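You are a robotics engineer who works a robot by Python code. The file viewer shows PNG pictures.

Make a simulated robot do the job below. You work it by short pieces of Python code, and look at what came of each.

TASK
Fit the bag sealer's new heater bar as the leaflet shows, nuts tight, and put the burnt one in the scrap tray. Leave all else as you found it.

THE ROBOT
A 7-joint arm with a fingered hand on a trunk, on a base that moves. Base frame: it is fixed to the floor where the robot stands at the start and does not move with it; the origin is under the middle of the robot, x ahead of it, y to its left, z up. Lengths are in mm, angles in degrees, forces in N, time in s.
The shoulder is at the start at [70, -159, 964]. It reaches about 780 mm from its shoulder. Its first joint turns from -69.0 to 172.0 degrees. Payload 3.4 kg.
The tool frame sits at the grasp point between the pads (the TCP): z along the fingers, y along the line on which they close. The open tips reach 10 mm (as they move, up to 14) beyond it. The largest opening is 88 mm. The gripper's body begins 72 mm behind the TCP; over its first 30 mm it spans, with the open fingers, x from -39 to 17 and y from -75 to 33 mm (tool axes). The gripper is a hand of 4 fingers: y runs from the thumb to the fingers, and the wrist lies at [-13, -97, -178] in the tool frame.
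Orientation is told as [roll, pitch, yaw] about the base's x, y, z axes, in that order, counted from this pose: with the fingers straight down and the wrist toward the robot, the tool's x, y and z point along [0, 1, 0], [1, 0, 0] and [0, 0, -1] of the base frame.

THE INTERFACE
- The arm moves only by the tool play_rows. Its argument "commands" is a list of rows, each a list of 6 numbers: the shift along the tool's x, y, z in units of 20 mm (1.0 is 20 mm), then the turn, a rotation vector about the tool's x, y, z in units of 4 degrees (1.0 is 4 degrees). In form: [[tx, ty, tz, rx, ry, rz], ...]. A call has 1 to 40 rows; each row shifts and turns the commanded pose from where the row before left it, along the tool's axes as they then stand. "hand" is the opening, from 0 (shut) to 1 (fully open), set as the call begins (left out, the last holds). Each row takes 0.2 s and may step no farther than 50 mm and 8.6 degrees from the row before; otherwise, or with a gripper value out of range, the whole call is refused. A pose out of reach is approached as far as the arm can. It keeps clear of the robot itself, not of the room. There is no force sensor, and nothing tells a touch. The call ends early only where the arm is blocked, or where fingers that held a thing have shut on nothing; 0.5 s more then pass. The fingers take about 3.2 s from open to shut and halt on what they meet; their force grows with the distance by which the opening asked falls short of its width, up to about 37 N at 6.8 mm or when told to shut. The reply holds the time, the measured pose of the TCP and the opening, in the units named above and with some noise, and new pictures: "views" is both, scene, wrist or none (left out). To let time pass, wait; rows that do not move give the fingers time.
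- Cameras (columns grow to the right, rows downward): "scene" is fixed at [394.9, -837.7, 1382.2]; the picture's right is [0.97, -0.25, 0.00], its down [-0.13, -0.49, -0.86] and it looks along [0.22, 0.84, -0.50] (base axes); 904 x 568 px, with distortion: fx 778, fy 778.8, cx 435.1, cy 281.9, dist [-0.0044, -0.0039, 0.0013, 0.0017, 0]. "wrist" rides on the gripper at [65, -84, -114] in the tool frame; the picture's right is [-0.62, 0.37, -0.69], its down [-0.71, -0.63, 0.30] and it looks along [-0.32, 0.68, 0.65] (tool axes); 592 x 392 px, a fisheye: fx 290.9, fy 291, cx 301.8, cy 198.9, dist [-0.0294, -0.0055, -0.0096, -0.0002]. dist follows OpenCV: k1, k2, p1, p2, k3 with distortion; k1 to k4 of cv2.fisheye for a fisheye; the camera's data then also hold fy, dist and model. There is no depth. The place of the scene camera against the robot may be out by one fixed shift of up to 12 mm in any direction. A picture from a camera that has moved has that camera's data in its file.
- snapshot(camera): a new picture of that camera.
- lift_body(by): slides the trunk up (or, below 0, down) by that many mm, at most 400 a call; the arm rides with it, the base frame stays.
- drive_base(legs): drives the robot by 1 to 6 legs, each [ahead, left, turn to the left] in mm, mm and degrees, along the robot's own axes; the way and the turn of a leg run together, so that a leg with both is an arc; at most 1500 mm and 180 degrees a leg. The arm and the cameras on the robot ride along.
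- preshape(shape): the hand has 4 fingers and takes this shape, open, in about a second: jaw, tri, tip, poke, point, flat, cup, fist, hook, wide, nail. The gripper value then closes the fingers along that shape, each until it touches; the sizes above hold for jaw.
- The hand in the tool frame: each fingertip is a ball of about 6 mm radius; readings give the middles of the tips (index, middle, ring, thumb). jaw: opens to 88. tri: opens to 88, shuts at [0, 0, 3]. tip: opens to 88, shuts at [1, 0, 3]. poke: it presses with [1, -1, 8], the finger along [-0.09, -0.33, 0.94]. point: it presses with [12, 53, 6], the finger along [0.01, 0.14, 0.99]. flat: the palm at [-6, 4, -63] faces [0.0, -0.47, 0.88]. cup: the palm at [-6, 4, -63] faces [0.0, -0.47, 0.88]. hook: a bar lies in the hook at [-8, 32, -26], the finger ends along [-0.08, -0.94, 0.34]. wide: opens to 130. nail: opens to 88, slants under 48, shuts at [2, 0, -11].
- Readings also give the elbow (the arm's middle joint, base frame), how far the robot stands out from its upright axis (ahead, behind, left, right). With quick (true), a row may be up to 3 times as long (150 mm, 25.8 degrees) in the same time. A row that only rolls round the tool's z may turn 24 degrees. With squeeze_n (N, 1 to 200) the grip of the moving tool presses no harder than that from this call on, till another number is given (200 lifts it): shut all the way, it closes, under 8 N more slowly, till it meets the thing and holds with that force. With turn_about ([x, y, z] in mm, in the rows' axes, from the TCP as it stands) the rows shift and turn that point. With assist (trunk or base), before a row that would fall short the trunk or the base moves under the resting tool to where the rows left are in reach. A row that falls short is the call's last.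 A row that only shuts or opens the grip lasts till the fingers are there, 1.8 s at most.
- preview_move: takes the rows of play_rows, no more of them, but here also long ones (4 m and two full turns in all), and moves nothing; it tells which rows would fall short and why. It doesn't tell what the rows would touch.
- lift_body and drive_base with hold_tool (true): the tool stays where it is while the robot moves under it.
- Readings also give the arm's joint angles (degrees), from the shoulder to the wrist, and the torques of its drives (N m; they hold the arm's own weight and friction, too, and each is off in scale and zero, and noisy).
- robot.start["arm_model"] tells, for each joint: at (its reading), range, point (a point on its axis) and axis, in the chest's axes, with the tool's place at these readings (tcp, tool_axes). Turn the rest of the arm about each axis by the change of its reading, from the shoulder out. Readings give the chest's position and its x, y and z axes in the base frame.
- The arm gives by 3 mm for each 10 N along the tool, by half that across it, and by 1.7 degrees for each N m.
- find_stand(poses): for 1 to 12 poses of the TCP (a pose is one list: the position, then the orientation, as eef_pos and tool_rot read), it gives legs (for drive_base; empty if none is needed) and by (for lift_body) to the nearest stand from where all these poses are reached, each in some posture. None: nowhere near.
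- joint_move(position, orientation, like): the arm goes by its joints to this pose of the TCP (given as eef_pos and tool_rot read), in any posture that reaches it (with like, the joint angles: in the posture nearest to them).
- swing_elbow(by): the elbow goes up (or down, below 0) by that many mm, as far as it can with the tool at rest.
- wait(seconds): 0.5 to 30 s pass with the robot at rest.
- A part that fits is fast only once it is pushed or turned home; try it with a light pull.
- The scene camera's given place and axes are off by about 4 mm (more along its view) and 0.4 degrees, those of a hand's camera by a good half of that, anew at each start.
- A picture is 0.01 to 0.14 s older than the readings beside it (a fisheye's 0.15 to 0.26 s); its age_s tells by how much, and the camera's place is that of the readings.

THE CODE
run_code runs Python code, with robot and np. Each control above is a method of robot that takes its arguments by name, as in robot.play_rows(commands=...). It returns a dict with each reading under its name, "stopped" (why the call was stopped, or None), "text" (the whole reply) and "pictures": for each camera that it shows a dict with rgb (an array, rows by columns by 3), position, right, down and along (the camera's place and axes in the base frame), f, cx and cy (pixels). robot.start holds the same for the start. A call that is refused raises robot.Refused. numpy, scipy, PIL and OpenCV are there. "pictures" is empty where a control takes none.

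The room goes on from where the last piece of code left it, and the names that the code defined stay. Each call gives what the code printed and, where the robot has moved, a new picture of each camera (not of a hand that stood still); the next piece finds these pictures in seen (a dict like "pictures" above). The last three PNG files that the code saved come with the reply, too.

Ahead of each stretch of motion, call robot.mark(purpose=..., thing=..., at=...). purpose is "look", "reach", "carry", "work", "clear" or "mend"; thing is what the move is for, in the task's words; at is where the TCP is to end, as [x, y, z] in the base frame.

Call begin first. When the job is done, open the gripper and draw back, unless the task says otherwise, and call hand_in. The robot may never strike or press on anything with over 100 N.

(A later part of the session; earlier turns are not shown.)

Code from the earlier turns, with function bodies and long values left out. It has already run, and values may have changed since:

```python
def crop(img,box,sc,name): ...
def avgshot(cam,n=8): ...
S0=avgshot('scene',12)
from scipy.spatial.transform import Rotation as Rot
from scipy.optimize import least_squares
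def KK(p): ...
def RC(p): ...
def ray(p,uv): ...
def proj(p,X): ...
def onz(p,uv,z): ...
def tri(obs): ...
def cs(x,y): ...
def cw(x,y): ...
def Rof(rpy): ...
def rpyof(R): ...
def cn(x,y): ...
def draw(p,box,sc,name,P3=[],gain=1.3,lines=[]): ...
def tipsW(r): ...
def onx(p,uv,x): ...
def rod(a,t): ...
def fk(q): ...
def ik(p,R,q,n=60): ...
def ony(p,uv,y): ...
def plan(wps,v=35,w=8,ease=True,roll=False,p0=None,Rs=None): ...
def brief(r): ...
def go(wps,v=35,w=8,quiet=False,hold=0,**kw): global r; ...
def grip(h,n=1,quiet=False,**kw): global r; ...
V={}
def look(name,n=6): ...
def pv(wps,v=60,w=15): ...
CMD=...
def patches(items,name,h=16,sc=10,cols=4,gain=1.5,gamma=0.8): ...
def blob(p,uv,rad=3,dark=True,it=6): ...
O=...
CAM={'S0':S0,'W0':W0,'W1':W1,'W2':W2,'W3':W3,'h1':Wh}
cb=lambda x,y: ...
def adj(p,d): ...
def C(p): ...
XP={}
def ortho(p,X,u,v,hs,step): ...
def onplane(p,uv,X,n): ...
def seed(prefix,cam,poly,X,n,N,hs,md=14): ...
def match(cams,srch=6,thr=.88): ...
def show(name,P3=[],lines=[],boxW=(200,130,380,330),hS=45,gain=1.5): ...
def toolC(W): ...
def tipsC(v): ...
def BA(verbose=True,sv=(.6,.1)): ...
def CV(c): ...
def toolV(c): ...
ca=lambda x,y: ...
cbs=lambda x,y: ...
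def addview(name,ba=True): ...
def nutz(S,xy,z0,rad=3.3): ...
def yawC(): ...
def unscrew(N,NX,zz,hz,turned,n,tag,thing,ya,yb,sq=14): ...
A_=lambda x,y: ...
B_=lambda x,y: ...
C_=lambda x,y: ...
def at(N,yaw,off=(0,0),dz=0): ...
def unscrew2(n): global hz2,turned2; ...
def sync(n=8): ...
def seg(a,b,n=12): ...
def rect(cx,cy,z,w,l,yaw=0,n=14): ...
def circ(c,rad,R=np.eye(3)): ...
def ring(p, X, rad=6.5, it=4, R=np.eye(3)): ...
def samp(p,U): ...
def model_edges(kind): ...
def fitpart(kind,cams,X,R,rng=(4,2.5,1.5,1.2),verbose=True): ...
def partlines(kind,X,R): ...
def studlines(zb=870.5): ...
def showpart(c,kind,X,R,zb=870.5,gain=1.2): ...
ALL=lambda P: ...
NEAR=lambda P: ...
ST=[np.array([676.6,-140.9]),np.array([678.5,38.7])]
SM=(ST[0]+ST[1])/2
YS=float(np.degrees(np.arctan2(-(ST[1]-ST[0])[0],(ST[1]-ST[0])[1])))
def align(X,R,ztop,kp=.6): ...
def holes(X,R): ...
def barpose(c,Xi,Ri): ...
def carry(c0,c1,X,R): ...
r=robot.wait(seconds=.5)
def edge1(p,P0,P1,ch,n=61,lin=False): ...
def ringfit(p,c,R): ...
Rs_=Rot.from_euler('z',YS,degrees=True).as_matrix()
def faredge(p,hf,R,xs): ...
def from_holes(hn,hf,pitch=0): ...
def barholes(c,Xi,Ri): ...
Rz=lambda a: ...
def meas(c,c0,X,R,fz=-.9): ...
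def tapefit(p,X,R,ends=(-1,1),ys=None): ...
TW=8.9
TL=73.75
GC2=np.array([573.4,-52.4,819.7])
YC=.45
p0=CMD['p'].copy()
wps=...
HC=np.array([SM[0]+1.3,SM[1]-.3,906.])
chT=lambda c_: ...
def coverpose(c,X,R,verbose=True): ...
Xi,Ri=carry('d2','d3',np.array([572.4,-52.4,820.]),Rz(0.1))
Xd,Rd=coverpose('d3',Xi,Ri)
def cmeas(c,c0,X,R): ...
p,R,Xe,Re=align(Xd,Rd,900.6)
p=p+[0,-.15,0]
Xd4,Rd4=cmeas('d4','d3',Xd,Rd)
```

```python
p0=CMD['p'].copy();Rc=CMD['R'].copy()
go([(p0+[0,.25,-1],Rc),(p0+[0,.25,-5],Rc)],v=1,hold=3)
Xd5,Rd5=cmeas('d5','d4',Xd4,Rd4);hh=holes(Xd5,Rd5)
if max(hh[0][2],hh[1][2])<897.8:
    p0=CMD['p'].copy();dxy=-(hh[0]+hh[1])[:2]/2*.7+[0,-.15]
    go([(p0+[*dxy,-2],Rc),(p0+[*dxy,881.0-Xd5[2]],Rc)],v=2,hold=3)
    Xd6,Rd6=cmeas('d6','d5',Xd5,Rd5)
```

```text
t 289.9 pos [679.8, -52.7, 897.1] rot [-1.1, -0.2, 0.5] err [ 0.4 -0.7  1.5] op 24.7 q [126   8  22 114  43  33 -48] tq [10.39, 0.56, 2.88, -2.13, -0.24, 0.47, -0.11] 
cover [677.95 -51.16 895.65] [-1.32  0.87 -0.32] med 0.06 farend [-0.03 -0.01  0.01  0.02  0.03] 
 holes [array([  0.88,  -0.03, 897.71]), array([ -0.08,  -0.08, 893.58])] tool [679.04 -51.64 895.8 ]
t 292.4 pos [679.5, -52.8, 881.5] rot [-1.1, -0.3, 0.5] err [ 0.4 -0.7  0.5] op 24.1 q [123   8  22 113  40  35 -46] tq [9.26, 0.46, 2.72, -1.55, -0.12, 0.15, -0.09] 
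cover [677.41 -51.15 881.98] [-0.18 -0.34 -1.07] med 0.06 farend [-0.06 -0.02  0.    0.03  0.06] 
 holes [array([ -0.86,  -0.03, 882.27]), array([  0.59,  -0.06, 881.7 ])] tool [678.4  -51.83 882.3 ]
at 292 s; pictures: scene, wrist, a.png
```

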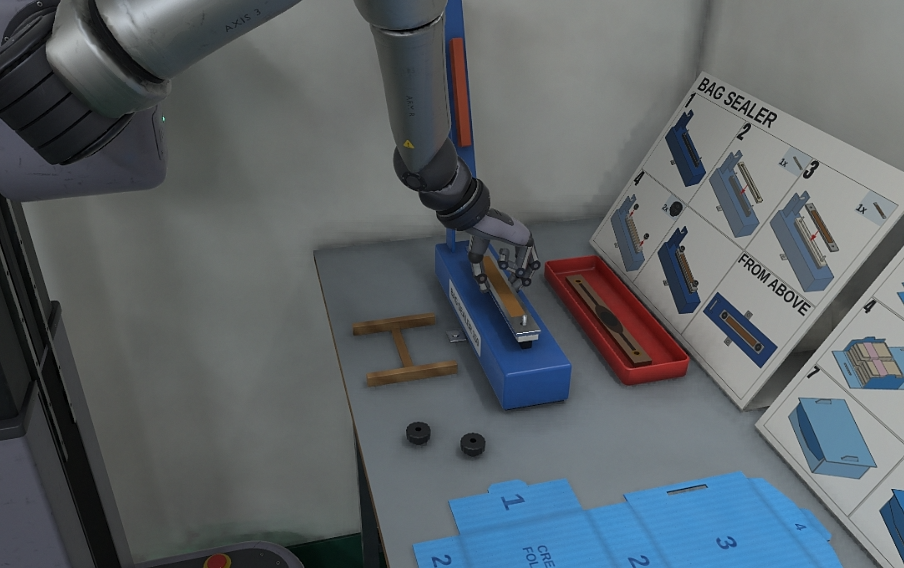

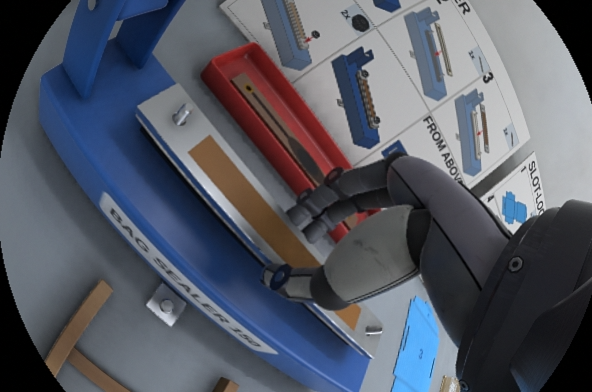

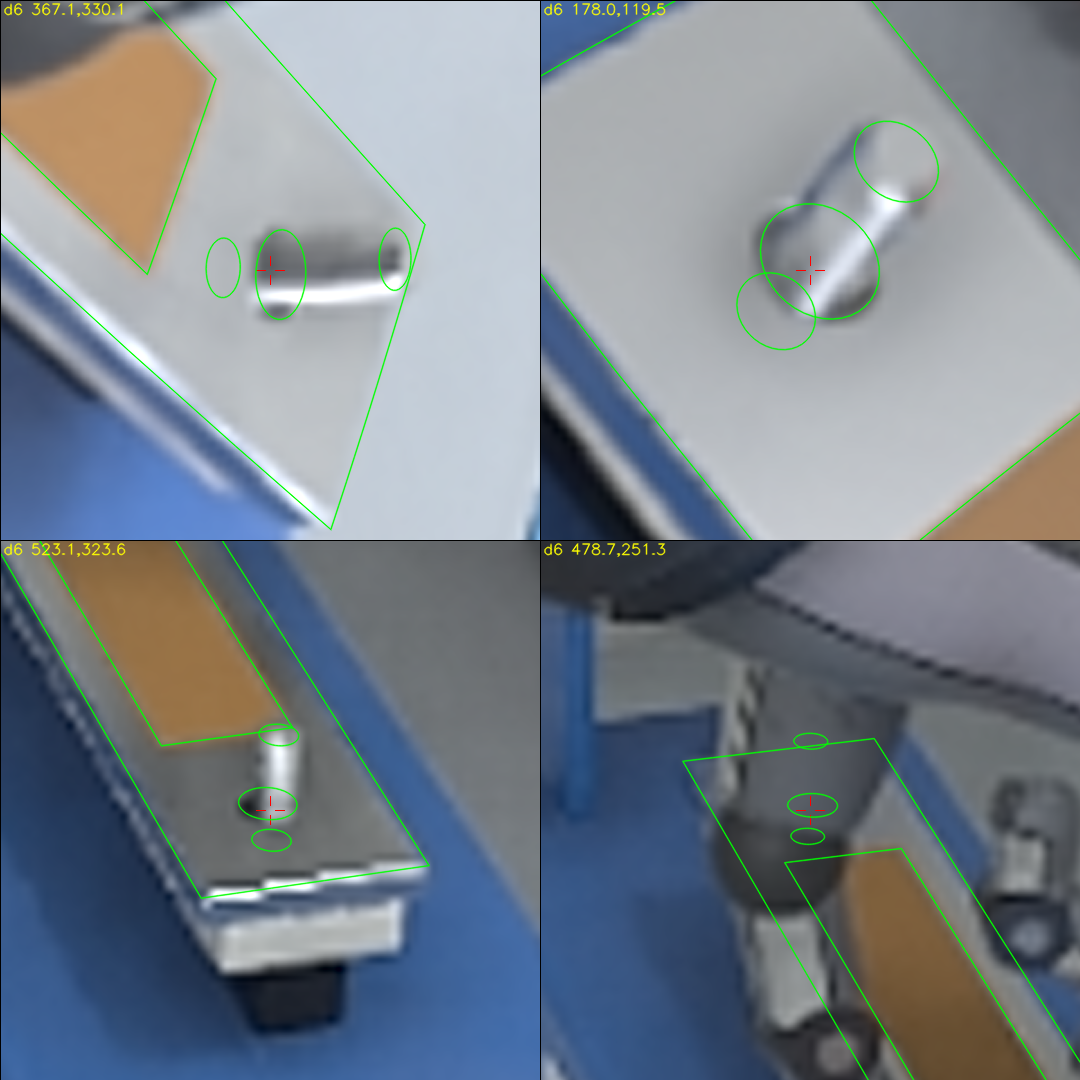

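```python
robot.mark(purpose='clear',thing='cover strip',at=list(CMD['p']+[0,0,25]))
grip(0.47);look('d7',4);sync()
Sx=C(V['d7']['S'])
def hole(p,X,rad): return blob(p,proj(p,X)[0],rad)
TN=[]
for X,cs2 in ((np.array([585.4,-245,816.2]),['p2']),(np.array([535,-214,816.2]),['p2c'])):
    if 'p2c' not in CAM:
        CAM['p2c']=V['p2c']['W'];match(['p2c'],srch=4);O[('newhole','p2c')]=ring(CV('p2c'),XP['newhole']);BA(False)
    u=hole(Sx,X,3.6);print(onz(Sx,u,816.2))
    t=tri([(Sx,u)]+[(CV(c),hole(CV(c),X,6.5)) for c in cs2]);print(t);TN.append(t[0])
G1=np.array([TN[0][0]+.3,TN[0][1],814.2])
p0=CMD['p'].copy()
wps=[(p0+[0,0,20],0),((655,-90,915),0),((612,-180,900),0),(G1+[2,10,55],0),(G1+[0,0,22],0),(G1+[0,0,7],0),(G1,0)]
print(pv(wps))
if abs(TN[0][2]-816.2)<1.5:
    robot.mark(purpose='reach',thing='near thumb nut',at=list(G1))
    go(wps,v=[10,25,35,30,18,8,3.5],hold=2);look('e1',4);p,R=toolC(V['e1']['W']);print(p)
    show('e1',[TN[0]])
```

```text
t 293.6 pos [678.2, -52.2, 881.8] rot [-1.1, -0.2, 0.5] err [-0.9 -0.1  0.8] op 40.7 q [123   8  22 113  40  35 -46] tq [9.58, 0.6, 2.67, -1.91, -0.2, 0.42, -0.1] 
   tips [[7.3, 26.5, 2.7], [-7.1, 26.3, 3.7], [-20.9, -5.4, -48.2], [-0.2, -28.0, 3.3]]
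sync [ 0.09 -0.3   0.02] [0.08 0.04 0.08]
[ 585.92 -244.44  816.2 ]
(array([ 585.67, -245.52,  817.58]), [0.3, 0.3])
[ 534.19 -212.84  816.2 ]
(array([ 533.73, -214.58,  817.58]), [0.16, 0.16])
(9, 'every row is in reach')
t 297.9 pos [585.6, -246.4, 814.2] rot [0.2, 0.1, 0.0] err [-0.4 -0.9  0. ] op 41.0 q [122  53   3 122  -3  35 -51] tq [6.12, -4.09, 3.54, -0.2, -0.23, 0.36, -0.05] 
[ 584.46 -245.72  815.83]
at 298 s; pictures: scene, wrist, a.png, b.png
```

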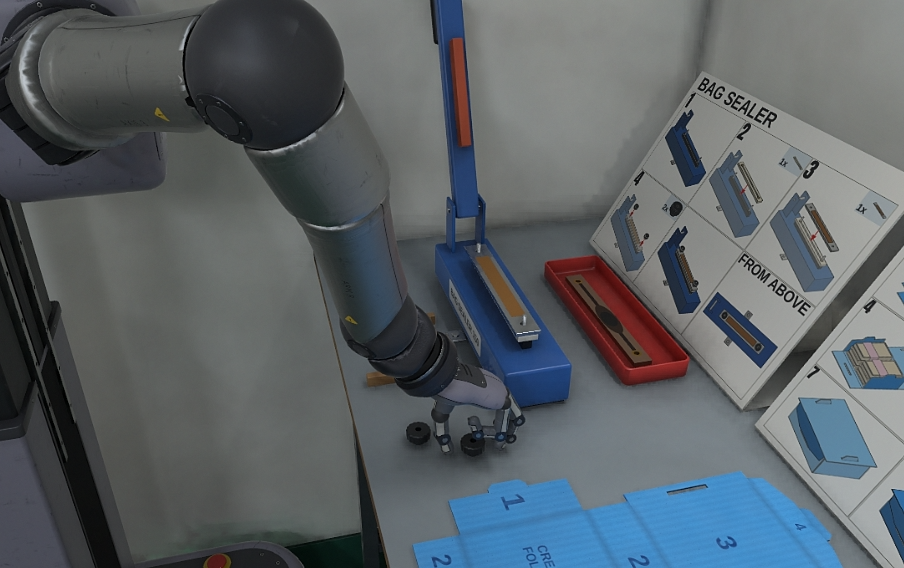

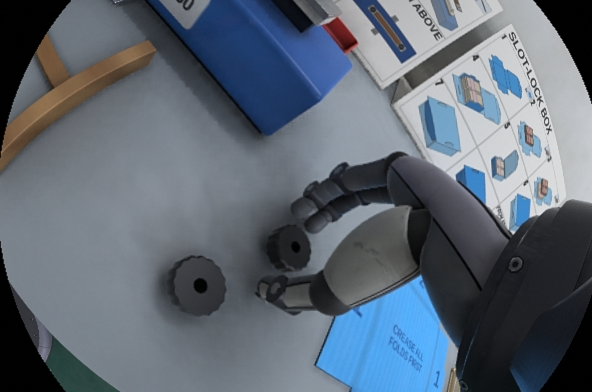

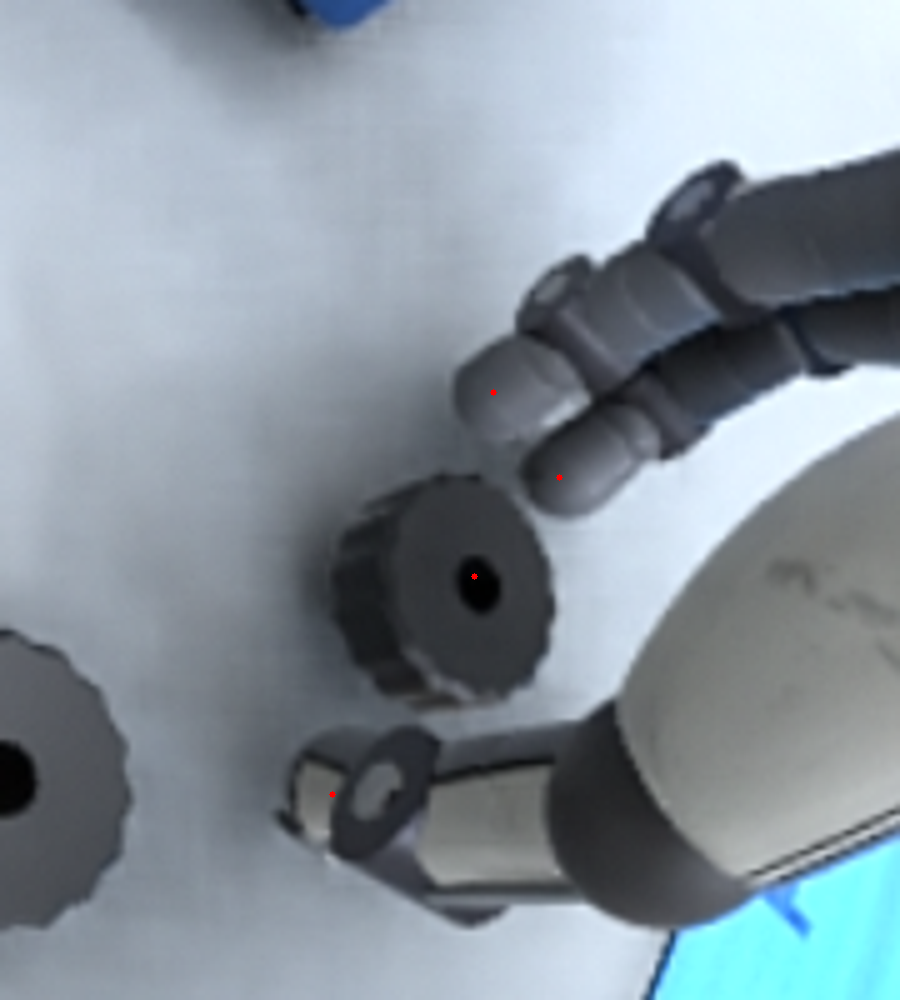

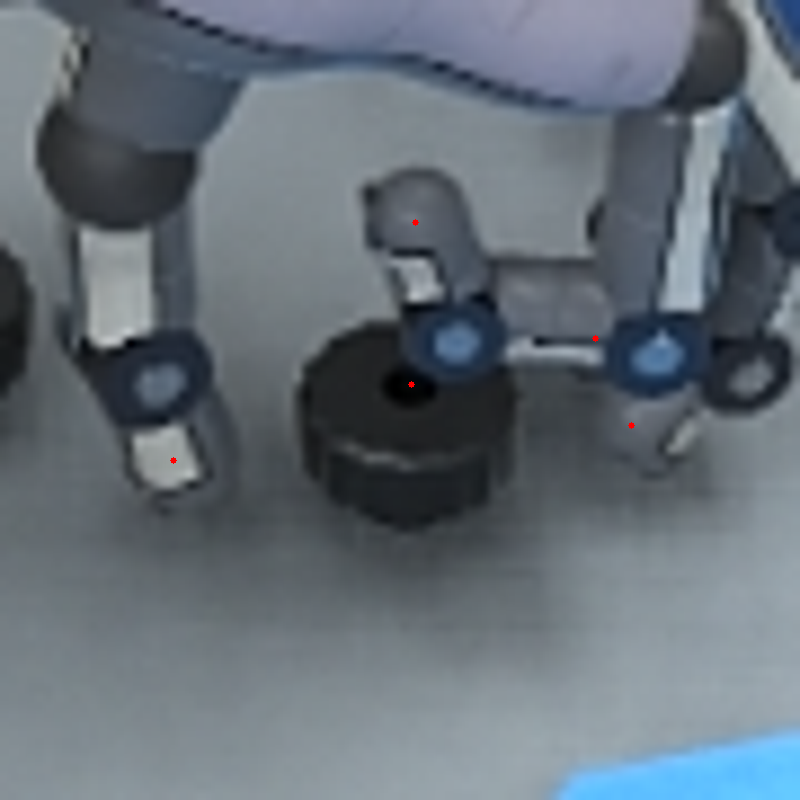

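```python
grip(0,squeeze_n=12);look('e2',4)
H1=np.array([ST[0][0]+.6,ST[0][1],912.])
robot.mark(purpose='carry',thing='near thumb nut, onto its stud',at=[H1[0],H1[1],899])
go([(G1+[0,0,8],0),(G1+[2,4,45],0),((610,-215,900),0),((650,-170,922),0),(H1+[-4,-4,9],0),(H1+[0,0,3],0),(H1,0)],v=[4,13,20,22,14,5,2],hold=3);print(r['fingertips'])
def nutpose(c,X):
    Wc=CV(c);Sc=C(V[c]['S'])
    uw=blob(Wc,(295,248),7);X=onz(Wc,uw,X[2]);us=hole(Sc,X,3.3 if X[1]<0 else 3)
    t=tri([(Wc,uw),(Sc,us)]);p,R=toolV(c);st=ST[int(X[1]>0)]
    print('nut',t,'off',t[0][:2]-st,'in tool',R.T@(t[0]-p),'tool',p,'uw',uw)
    X=t[0];L=[circ(X,12.5),circ(X,2.6),circ(X-[0,0,10.5],13),circ(X-[0,0,16],7),circ([*st,894.3],3)]
    patches([(c,Wc,proj(Wc,X-[0,0,6])[0],L),(c,Wc,proj(Wc,X-[0,0,6])[0])],'a.png',h=34,sc=8,cols=2,gain=2.2)
    patches([(c,Sc,proj(Sc,X-[0,0,10])[0],L),(c,Sc,proj(Sc,X-[0,0,10])[0])],'b.png',h=22,sc=12,cols=2,gain=2.2)
    return X
addview('e3');BA(False);sync()
Xn=nutpose('e3',H1+[0,0,2.5])
```

```text
t 299.8 pos [585.8, -246.4, 814.0] rot [0.2, 0.1, 0.0] err [-0.2 -0.9 -0.2] op 17.6 q [121  53   3 122  -3  35 -51] tq [6.43, -3.5, 3.29, 0.18, -0.19, 0.37, -0.09] 
   tips [[7.0, 14.5, 2.5], [-8.6, 12.9, 3.7], [-20.9, -5.9, -51.5], [0.1, -18.0, 3.6]]
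t 304.2 pos [677.3, -139.8, 911.6] rot [0.2, 0.2, 0.0] err [ 0.1  1.1 -0.4] op 16.6 q [133  21  11 118  30  26 -47] tq [8.94, -1.11, 2.65, -2.07, -0.16, 0.39, -0.1] 
[[8.2, 14.2, 3.9], [-7.9, 13.3, 3.4], [-21.9, -3.2, -55.4], [0.6, -17.8, 3.1]]
sync [-0.48 -0.06 -0.14] [0.   0.14 0.22]
nut (array([ 676.11, -140.58,  915.49]), [0.04, 0.04]) off [-0.49  0.32] in tool [ 0.11 -1.16 -2.97] tool [ 677.26 -140.68  912.52] uw [294.31 247.52]
at 304 s; pictures: scene, wrist, a.png, b.png
```

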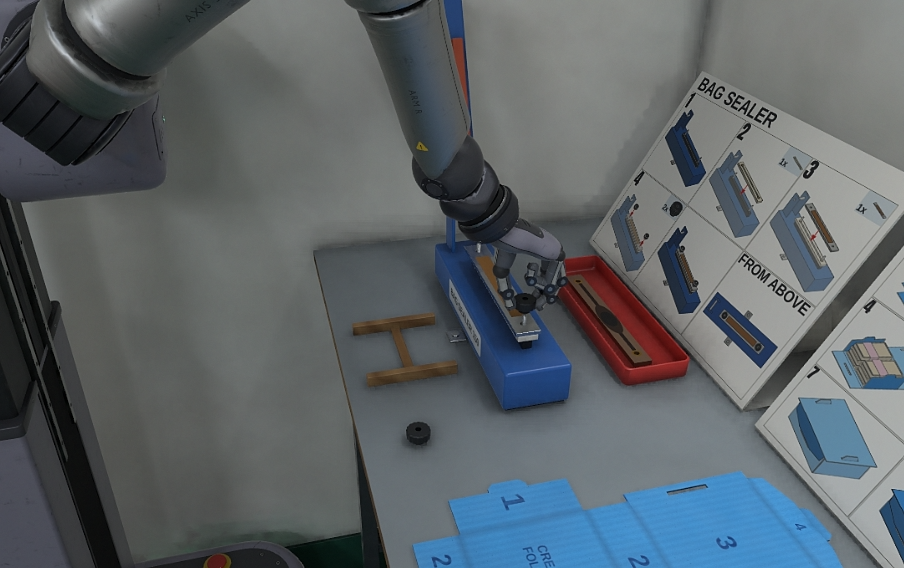

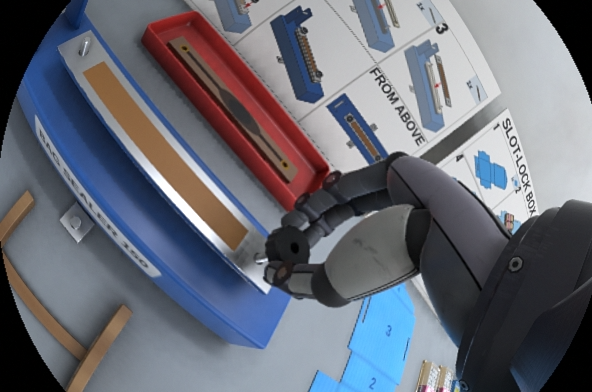

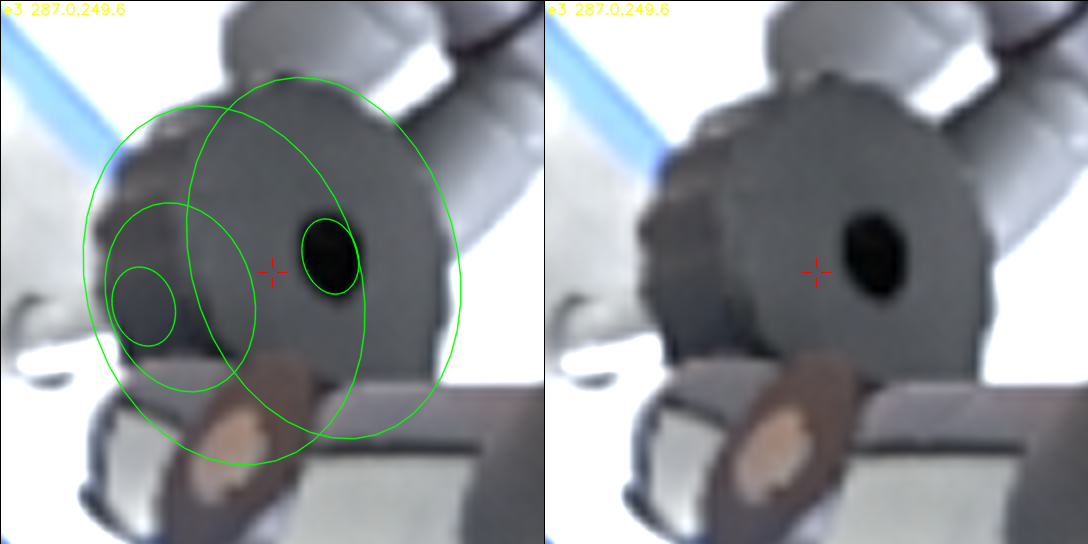

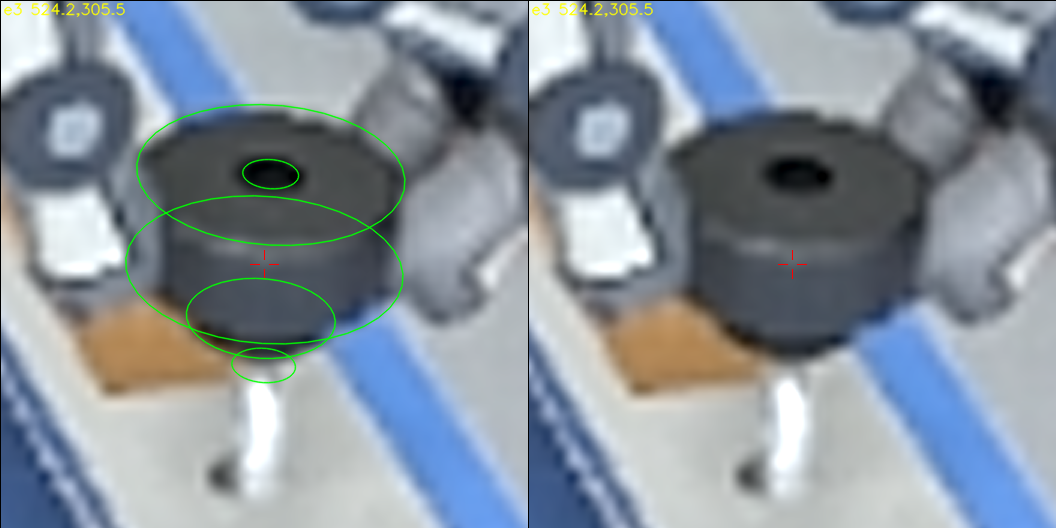

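```python
p0=CMD['p'].copy();Rc=CMD['R'].copy()
go([(p0+[.35,-.25,-4],Rc),(p0+[.35,-.25,-9],Rc)],v=[2,1.25],hold=3)
addview('e4');BA(False);Xn=nutpose('e4',Xn-[0,0,9])
if Xn[2]<907.5:
    p0=CMD['p'].copy();dxy=(ST[0]-Xn[:2])*.7
    go([(p0+[*dxy,900.6-Xn[2]],Rc)],v=1.5,hold=3)
    addview('e5');BA(False);Xn=nutpose('e5',np.array([*ST[0],901.5]))
```

```text
t 306.3 pos [678.3, -140.7, 904.1] rot [0.2, 0.2, 0.0] err [1.2 0.5 1.2] op 16.7 q [130  21  11 117  29  27 -47] tq [9.02, -1.23, 2.88, -2.0, -0.14, 0.35, -0.08] 
nut (array([ 676.12, -140.92,  906.14]), [0.1, 0.1]) off [-0.48 -0.02] in tool [-0.02 -1.29 -2.83] tool [ 677.41 -140.89  903.3 ] uw [294.27 247.83]
t 307.8 pos [677.4, -142.1, 898.4] rot [0.2, 0.1, 0.0] err [-0.  -0.9  1.1] op 16.7 q [130  22  12 117  28  27 -46] tq [8.46, -1.76, 3.03, -0.8, -0.07, -0.15, -0.08] 
nut (array([ 676.87, -140.94,  901.81]), [0.26, 0.26]) off [ 0.27 -0.04] in tool [-0.48 -1.33 -2.84] tool [ 678.2  -140.45  898.97] uw [294.96 248.16]
at 308 s; pictures: scene, wrist, a.png, b.png
```

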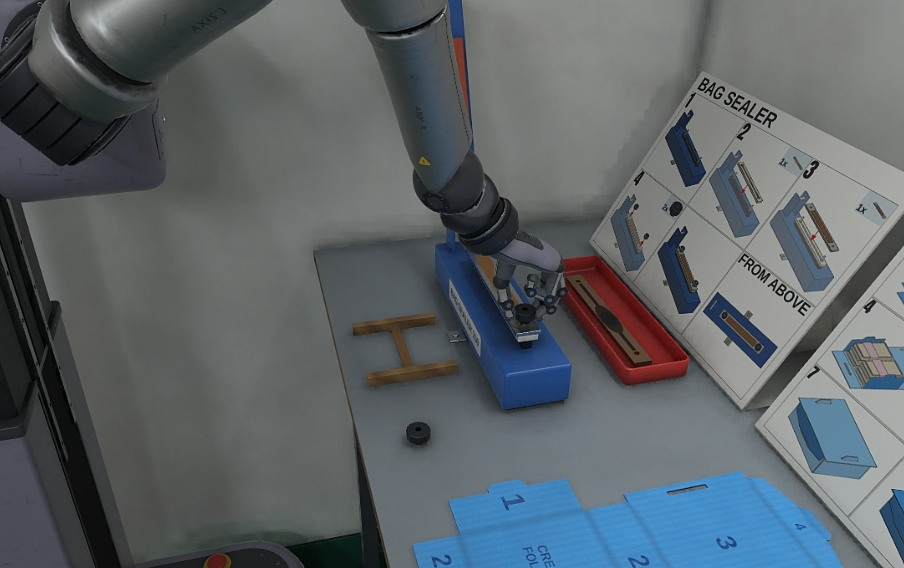

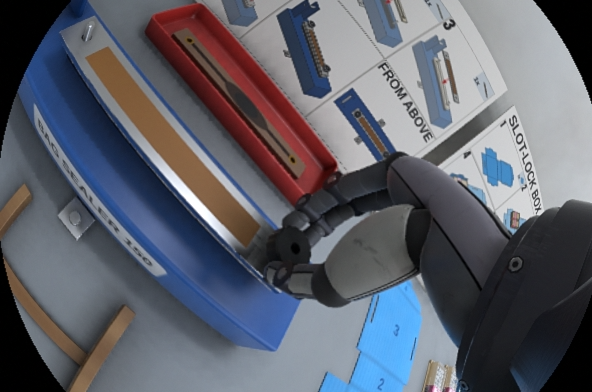

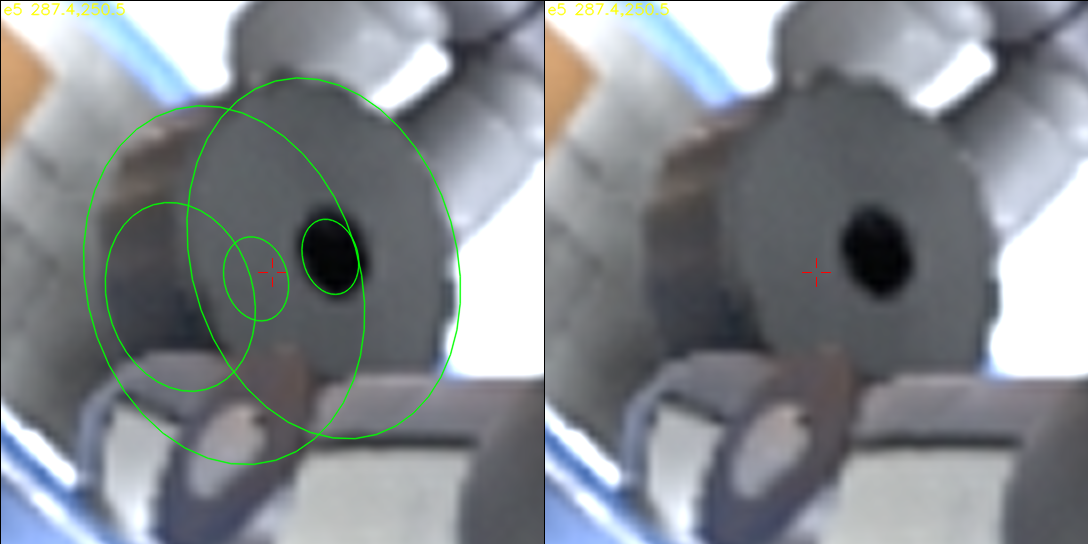

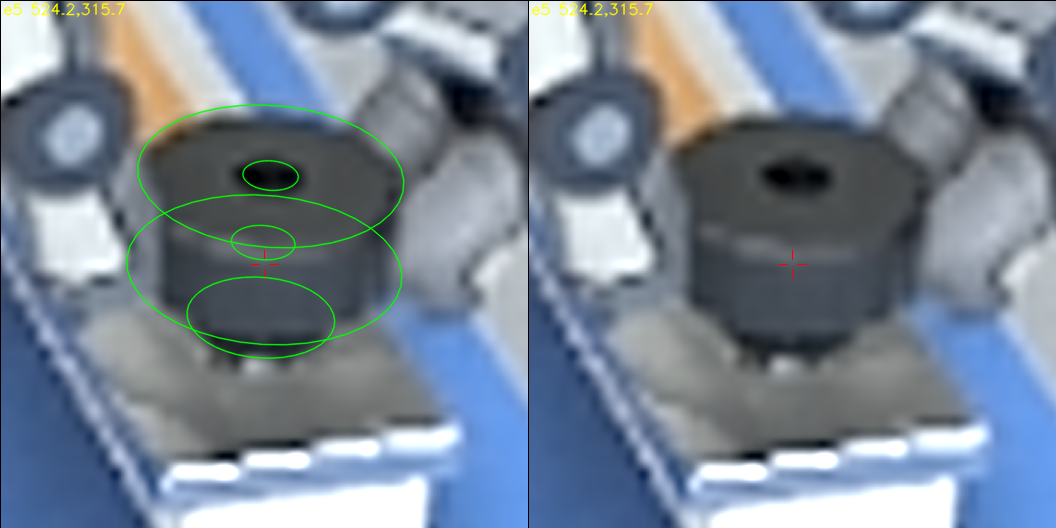

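```python
def arc(S,y0,y1,za,zb,off,step):
    n=int(np.ceil(abs(y1-y0)/step));return [at([S[0],S[1],za+(zb-za)*k/n],y0+(y1-y0)*k/n,off) for k in range(1,n+1)]
NX1=XP['n1'].copy();NX2=XP['n2'].copy()
z0=nutz(S0,NX1,NX1[2])[2];z2=nutz(S0,NX2,NX2[2],3)[2]
print('start rise',nutz(V['e5']['S'],NX1,z0+4.4)[2]-z0)
S1c=ST[0]+[.1,-.1];off1=(-.2,-.9);zc=CMD['p'][2]
w1=arc(S1c,yawC(),165,zc+.2,zc+.9,off1,11);w2=arc(S1c,165,-10,zc+.5,zc-.7,off1,10)
t=pv(w1+w2,w=13);print(t)
if 'every row' in t[1]:
    robot.mark(purpose='work',thing='start the near thumb nut on its thread',at=[*S1c,zc])
    go(w1,w=13);look('f1',4);print(nutz(V['f1']['S'],NX1,z0+4.4)[2]-z0,r['fingertips'])
    go(w2,w=13);look('f2',4);print(nutz(V['f2']['S'],NX1,z0+4.)[2]-z0,r['fingertips'])
    u=proj(C(S0),NX1-[0,0,5])[0];cs_=['e5','f1','f2']
    patches([(c,V[c]['S'],u) for c in cs_]+[(c,V[c]['W'],(293,250)) for c in cs_],'a.png',h=30,sc=6,gain=2,cols=len(cs_))
```

```text
start rise 3.9228777972879243
(33, 'every row is in reach')
t 311.5 pos [669.1, -144.0, 898.3] rot [-0.2, -0.5, 165.0] err [-6.7 -3.   0.1] op 8.7 q [  99   21   40   57  -32  -91 -150] tq [14.83, -1.76, 5.34, -5.62, -0.06, 2.13, -0.45] 
7.176838279476556 [[7.2, 8.3, 1.8], [-6.9, 9.1, 2.4], [-21.9, -3.2, -55.4], [10.8, 2.6, -4.5]]
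t 315.8 pos [684.7, -137.2, 897.7] rot [0.2, -0.5, -9.4] err [7.1 3.8 1.1] op 4.5 q [129  16  12 117  36  31 -40] tq [4.59, 0.38, -1.96, 3.43, 1.01, -0.59, -0.44] 
3.680231429289506 [[6.9, 7.3, 2.8], [-5.8, 10.1, 5.7], [-21.9, -3.2, -55.4], [11.5, 2.7, -2.7]]
at 316 s; pictures: scene, wrist, a.png
```

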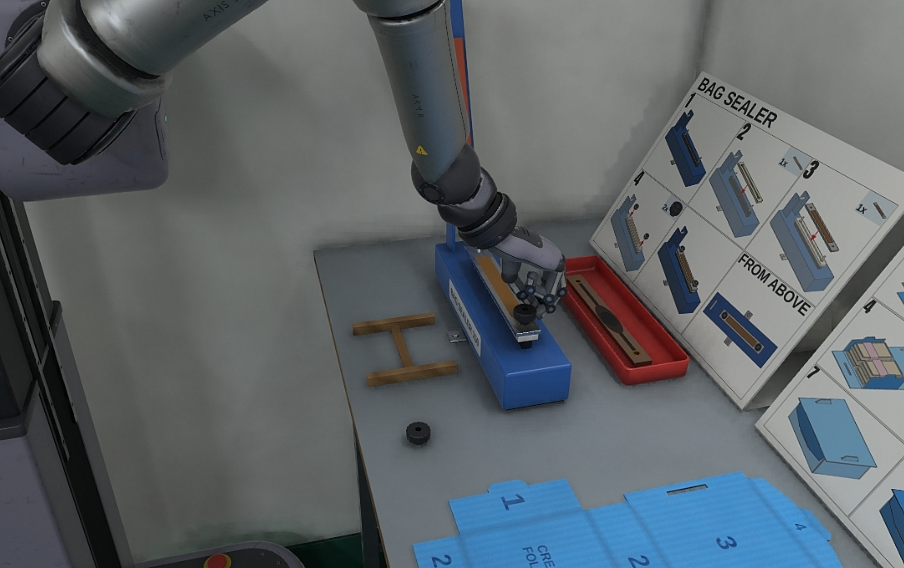

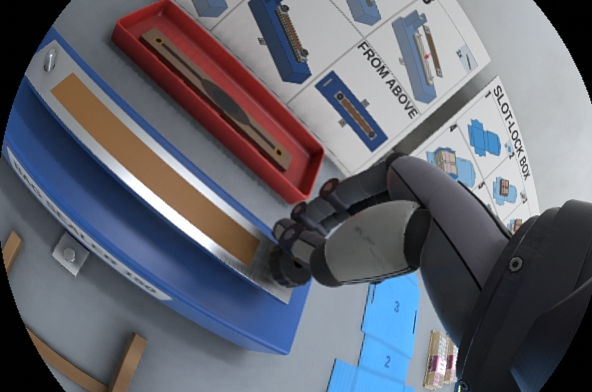

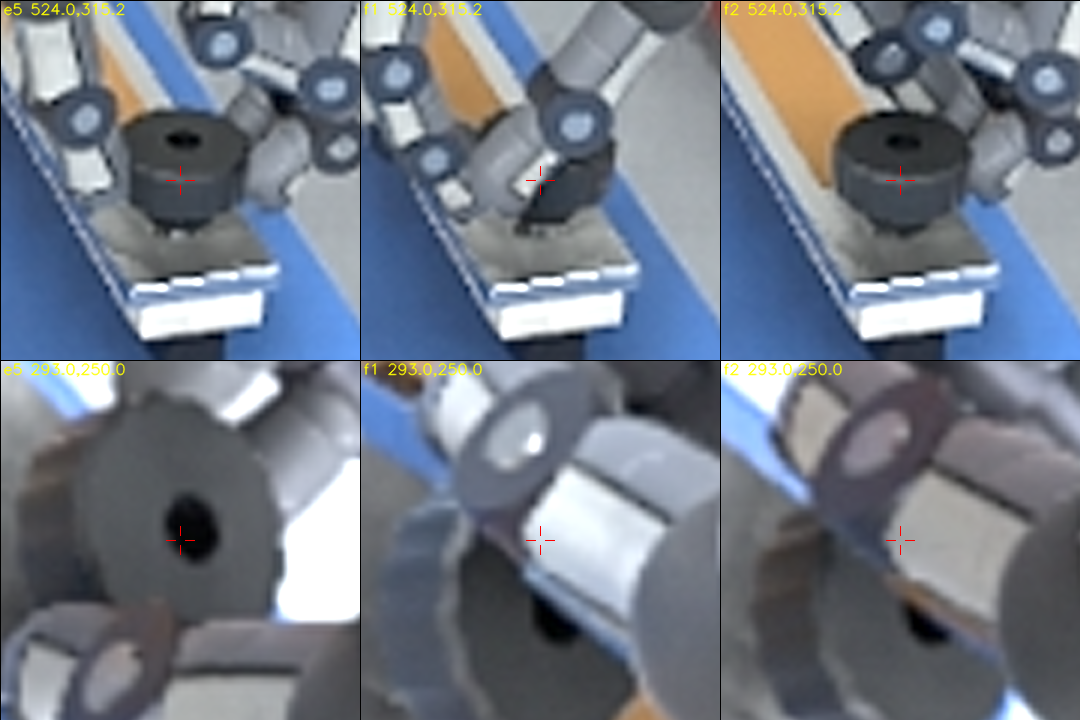

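```python
robot.mark(purpose='mend',thing='near thumb nut',at=list(CMD['p']))
grip(0.46,n=6);sync();addview('f3');BA(False)
Xn=nutpose('f3',np.array([*ST[0],901.]));print(nutz(V['f3']['S'],NX1,z0+4.)[2]-z0)
```

```text
t 317.9 pos [678.2, -141.2, 895.1] rot [0.2, 0.0, -10.0] err [ 0.6 -0.2 -1.5] op 41.1 q [129  16  11 117  36  31 -39] tq [9.07, -0.75, 2.45, -2.1, -0.14, 0.41, -0.09] 
   tips [[7.3, 26.0, 3.5], [-7.4, 25.4, 2.9], [-21.2, -5.1, -46.5], [-0.4, -26.2, 2.2]]
sync [ 0.02 -0.51 -0.7 ] [ 0.1  -0.2   0.03]
nut (array([ 676.53, -141.2 ,  901.65]), [0.02, 0.02]) off [-0.07 -0.3 ] in tool [-0.56 -1.16 -6.49] tool [ 677.77 -140.82  895.16] uw [299.48 247.16]
3.762863942777358
at 318 s; pictures: scene, wrist, a.png, b.png
```

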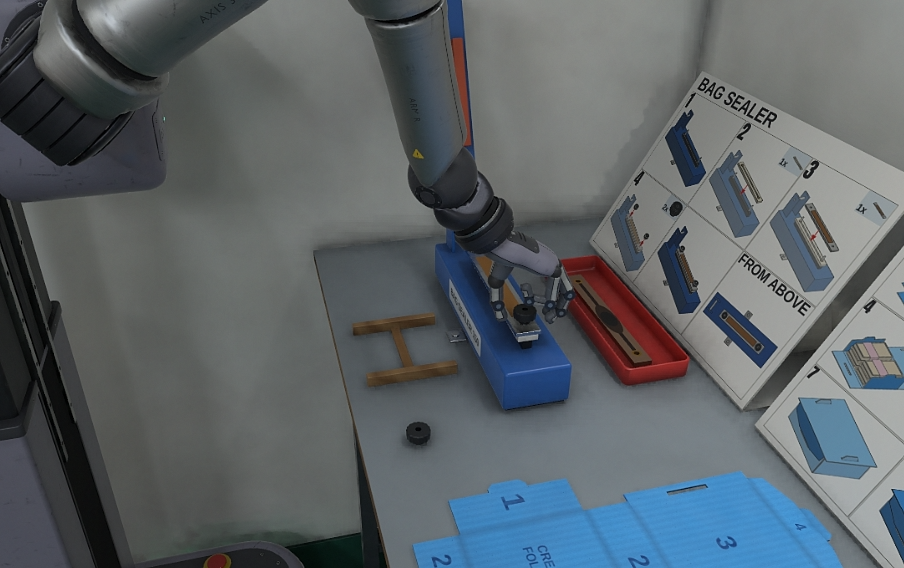

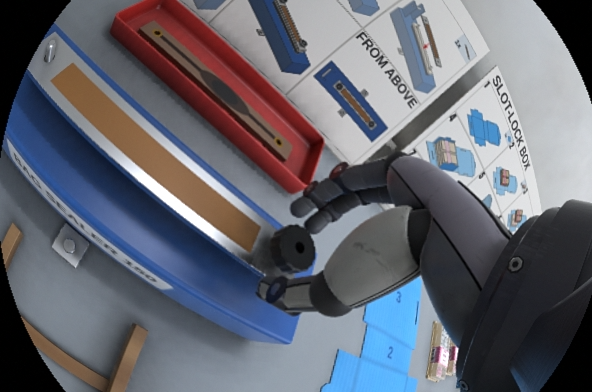

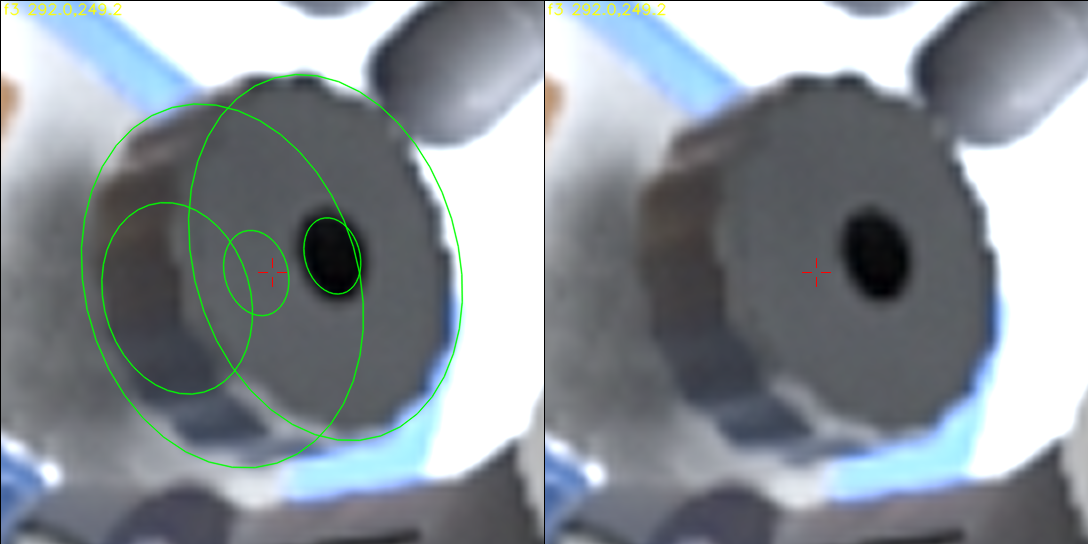

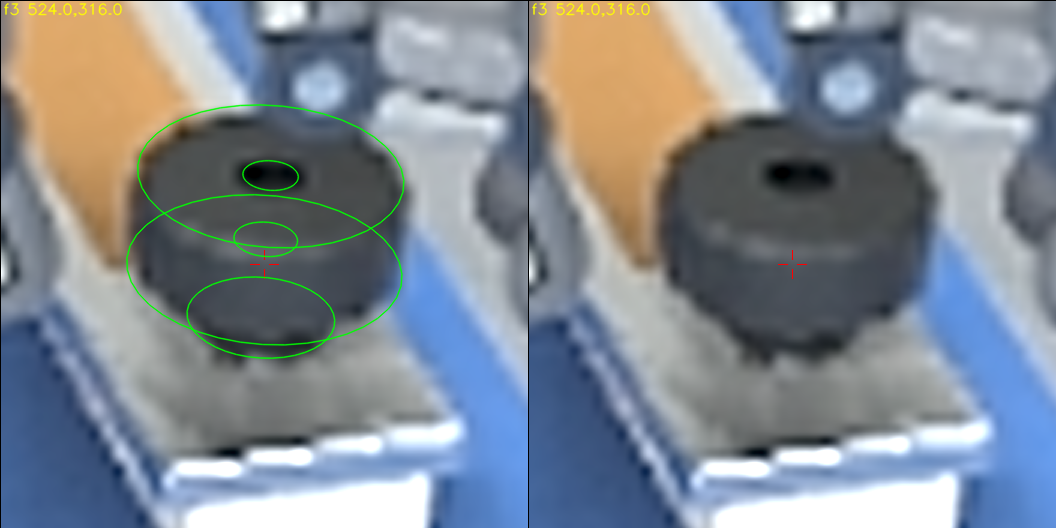

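```python
def screw(S,NX,zz,hz,n,tag,thing,ya,yb,off,zb,sq=14,op=.42,rad=3.3,stop=.55,w=12):
    global cnt
    for k in range(n):
        robot.mark(purpose='work',thing=thing,at=[S[0],S[1],zb+hz-.5])
        back=arc(S,yawC(),yb,CMD['p'][2],zb+hz+.4,off,16) if abs(yawC()-yb)>2 else []
        fwd=arc(S,yb,ya,zb+hz+.4,zb+hz-.4,off,w)
        t=pv(back+fwd,w=17)
        if 'every row' not in t[1]: print(t);break
        if back:
            if r['opening']<30: grip(op,quiet=True)
            go(back,w=17,quiet=True)
            if r['stopped']: break
        grip(0,squeeze_n=sq,quiet=True)
        go(fwd,w=17);cnt+=1;nm=tag+str(cnt);look(nm,4)
        h=nutz(V[nm]['S'],NX,zz+hz-.5,rad)[2]-zz;ft=r['fingertips'];print(nm,'rise',round(h,2),ft[0],ft[3])
        d=hz-h;hz=h
        if r['stopped'] or abs(ft[3][0])>4 or ft[3][1]>-12 or d<.15 or hz<stop: break
    cs_=[c for c in V if c.startswith(tag)][-4:];u=proj(C(S0),NX-[0,0,5])[0]
    patches([(c,V[c]['S'],u) for c in cs_]+[(c,V[c]['W'],(293,250)) for c in cs_],'a.png',h=30,sc=5,gain=2,cols=len(cs_))
    return hz
cnt=0
hz=screw(S1c,NX1,z0,3.76,2,'sa','screw the near thumb nut down',-15,165,(0,-.3),895.2)
```

```text
t 326.5 pos [678.5, -140.9, 897.5] rot [0.2, 0.1, -14.9] err [ 1.5  0.2 -1.1] op 17.5 q [130  11  10 117  40  31 -34] tq [8.06, -1.03, 2.1, -1.88, -0.03, 0.27, -0.07] 
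sa1 rise 3.22 [7.0, 11.8, 3.3] [-0.9, -16.6, 2.4]
t 336.3 pos [677.7, -140.9, 896.7] rot [-0.2, -0.1, -15.0] err [ 0.7  0.2 -1.3] op 16.3 q [130   8   8 117  38  30 -30] tq [8.5, -0.77, 1.66, -2.34, -0.04, 0.43, -0.09] 
sa2 rise 2.67 [7.5, 13.3, 3.3] [0.9, -17.2, 1.8]
at 336 s; pictures: scene, wrist, a.png
```

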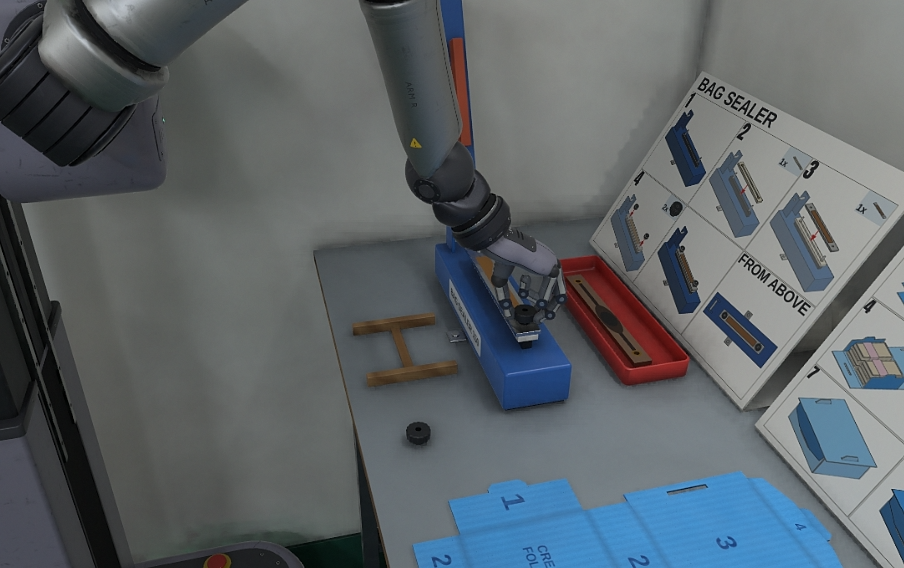

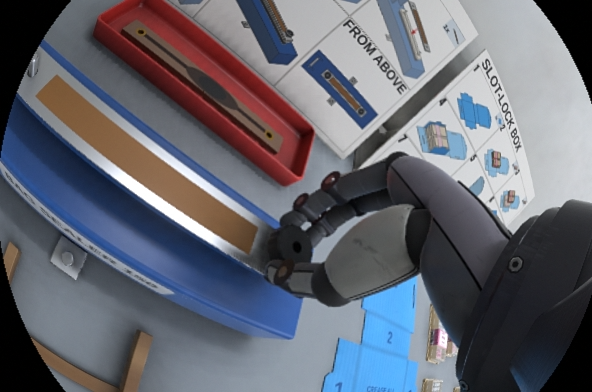

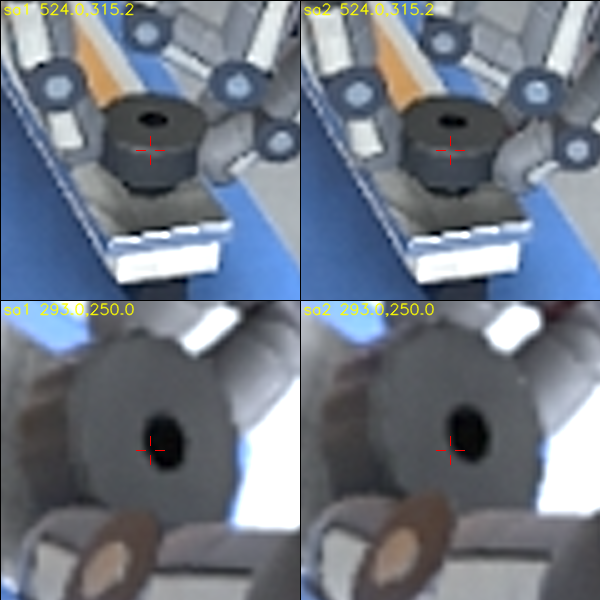

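```python
sync()
hz=screw(S1c,NX1,z0,hz,4,'sa','screw the near thumb nut down',-15,165,(0,-.3),895.8,stop=.8)
```

```text
sync [ 1.24  0.12 -2.61] [0.01 0.07 0.11]
t 347.1 pos [676.9, -141.0, 897.3] rot [0.2, 0.3, -14.9] err [-0.1  0.1 -0.8] op 18.4 q [131   5   6 117  35  27 -24] tq [9.29, -0.72, 2.2, -1.72, -0.07, 0.03, 0.01] 
sa3 rise 2.21 [6.9, 15.9, 3.4] [1.4, -16.0, 2.5]
t 357.5 pos [678.2, -142.7, 897.1] rot [0.0, 0.0, -14.8] err [ 1.2 -1.6 -0.5] op 16.2 q [131   1   4 117  31  25 -17] tq [8.7, -0.56, 1.78, -2.24, -0.09, 0.48, -0.01] 
sa4 rise 1.64 [7.7, 15.5, 2.9] [0.9, -16.2, 2.7]
t 367.3 pos [677.5, -141.2, 894.8] rot [-0.1, -0.4, -15.1] err [ 0.5 -0.1 -2.2] op 16.4 q [131  -2   3 117  28  25 -12] tq [8.88, -0.37, 1.62, -2.46, -0.08, 0.25, 0.0] 
sa5 rise 1.23 [8.8, 13.0, 3.0] [0.3, -16.7, 2.5]
t 377.3 pos [676.7, -142.2, 894.1] rot [0.3, 0.0, -14.8] err [-0.3 -1.1 -2.5] op 18.2 q [131  -5   0 117  23  23  -4] tq [9.25, -0.06, 0.86, -3.46, 0.0, 0.87, 0.01] 
sa6 rise 0.55 [6.9, 13.7, 2.8] [-0.5, -16.7, 2.0]
at 377 s; pictures: scene, wrist, a.png
```

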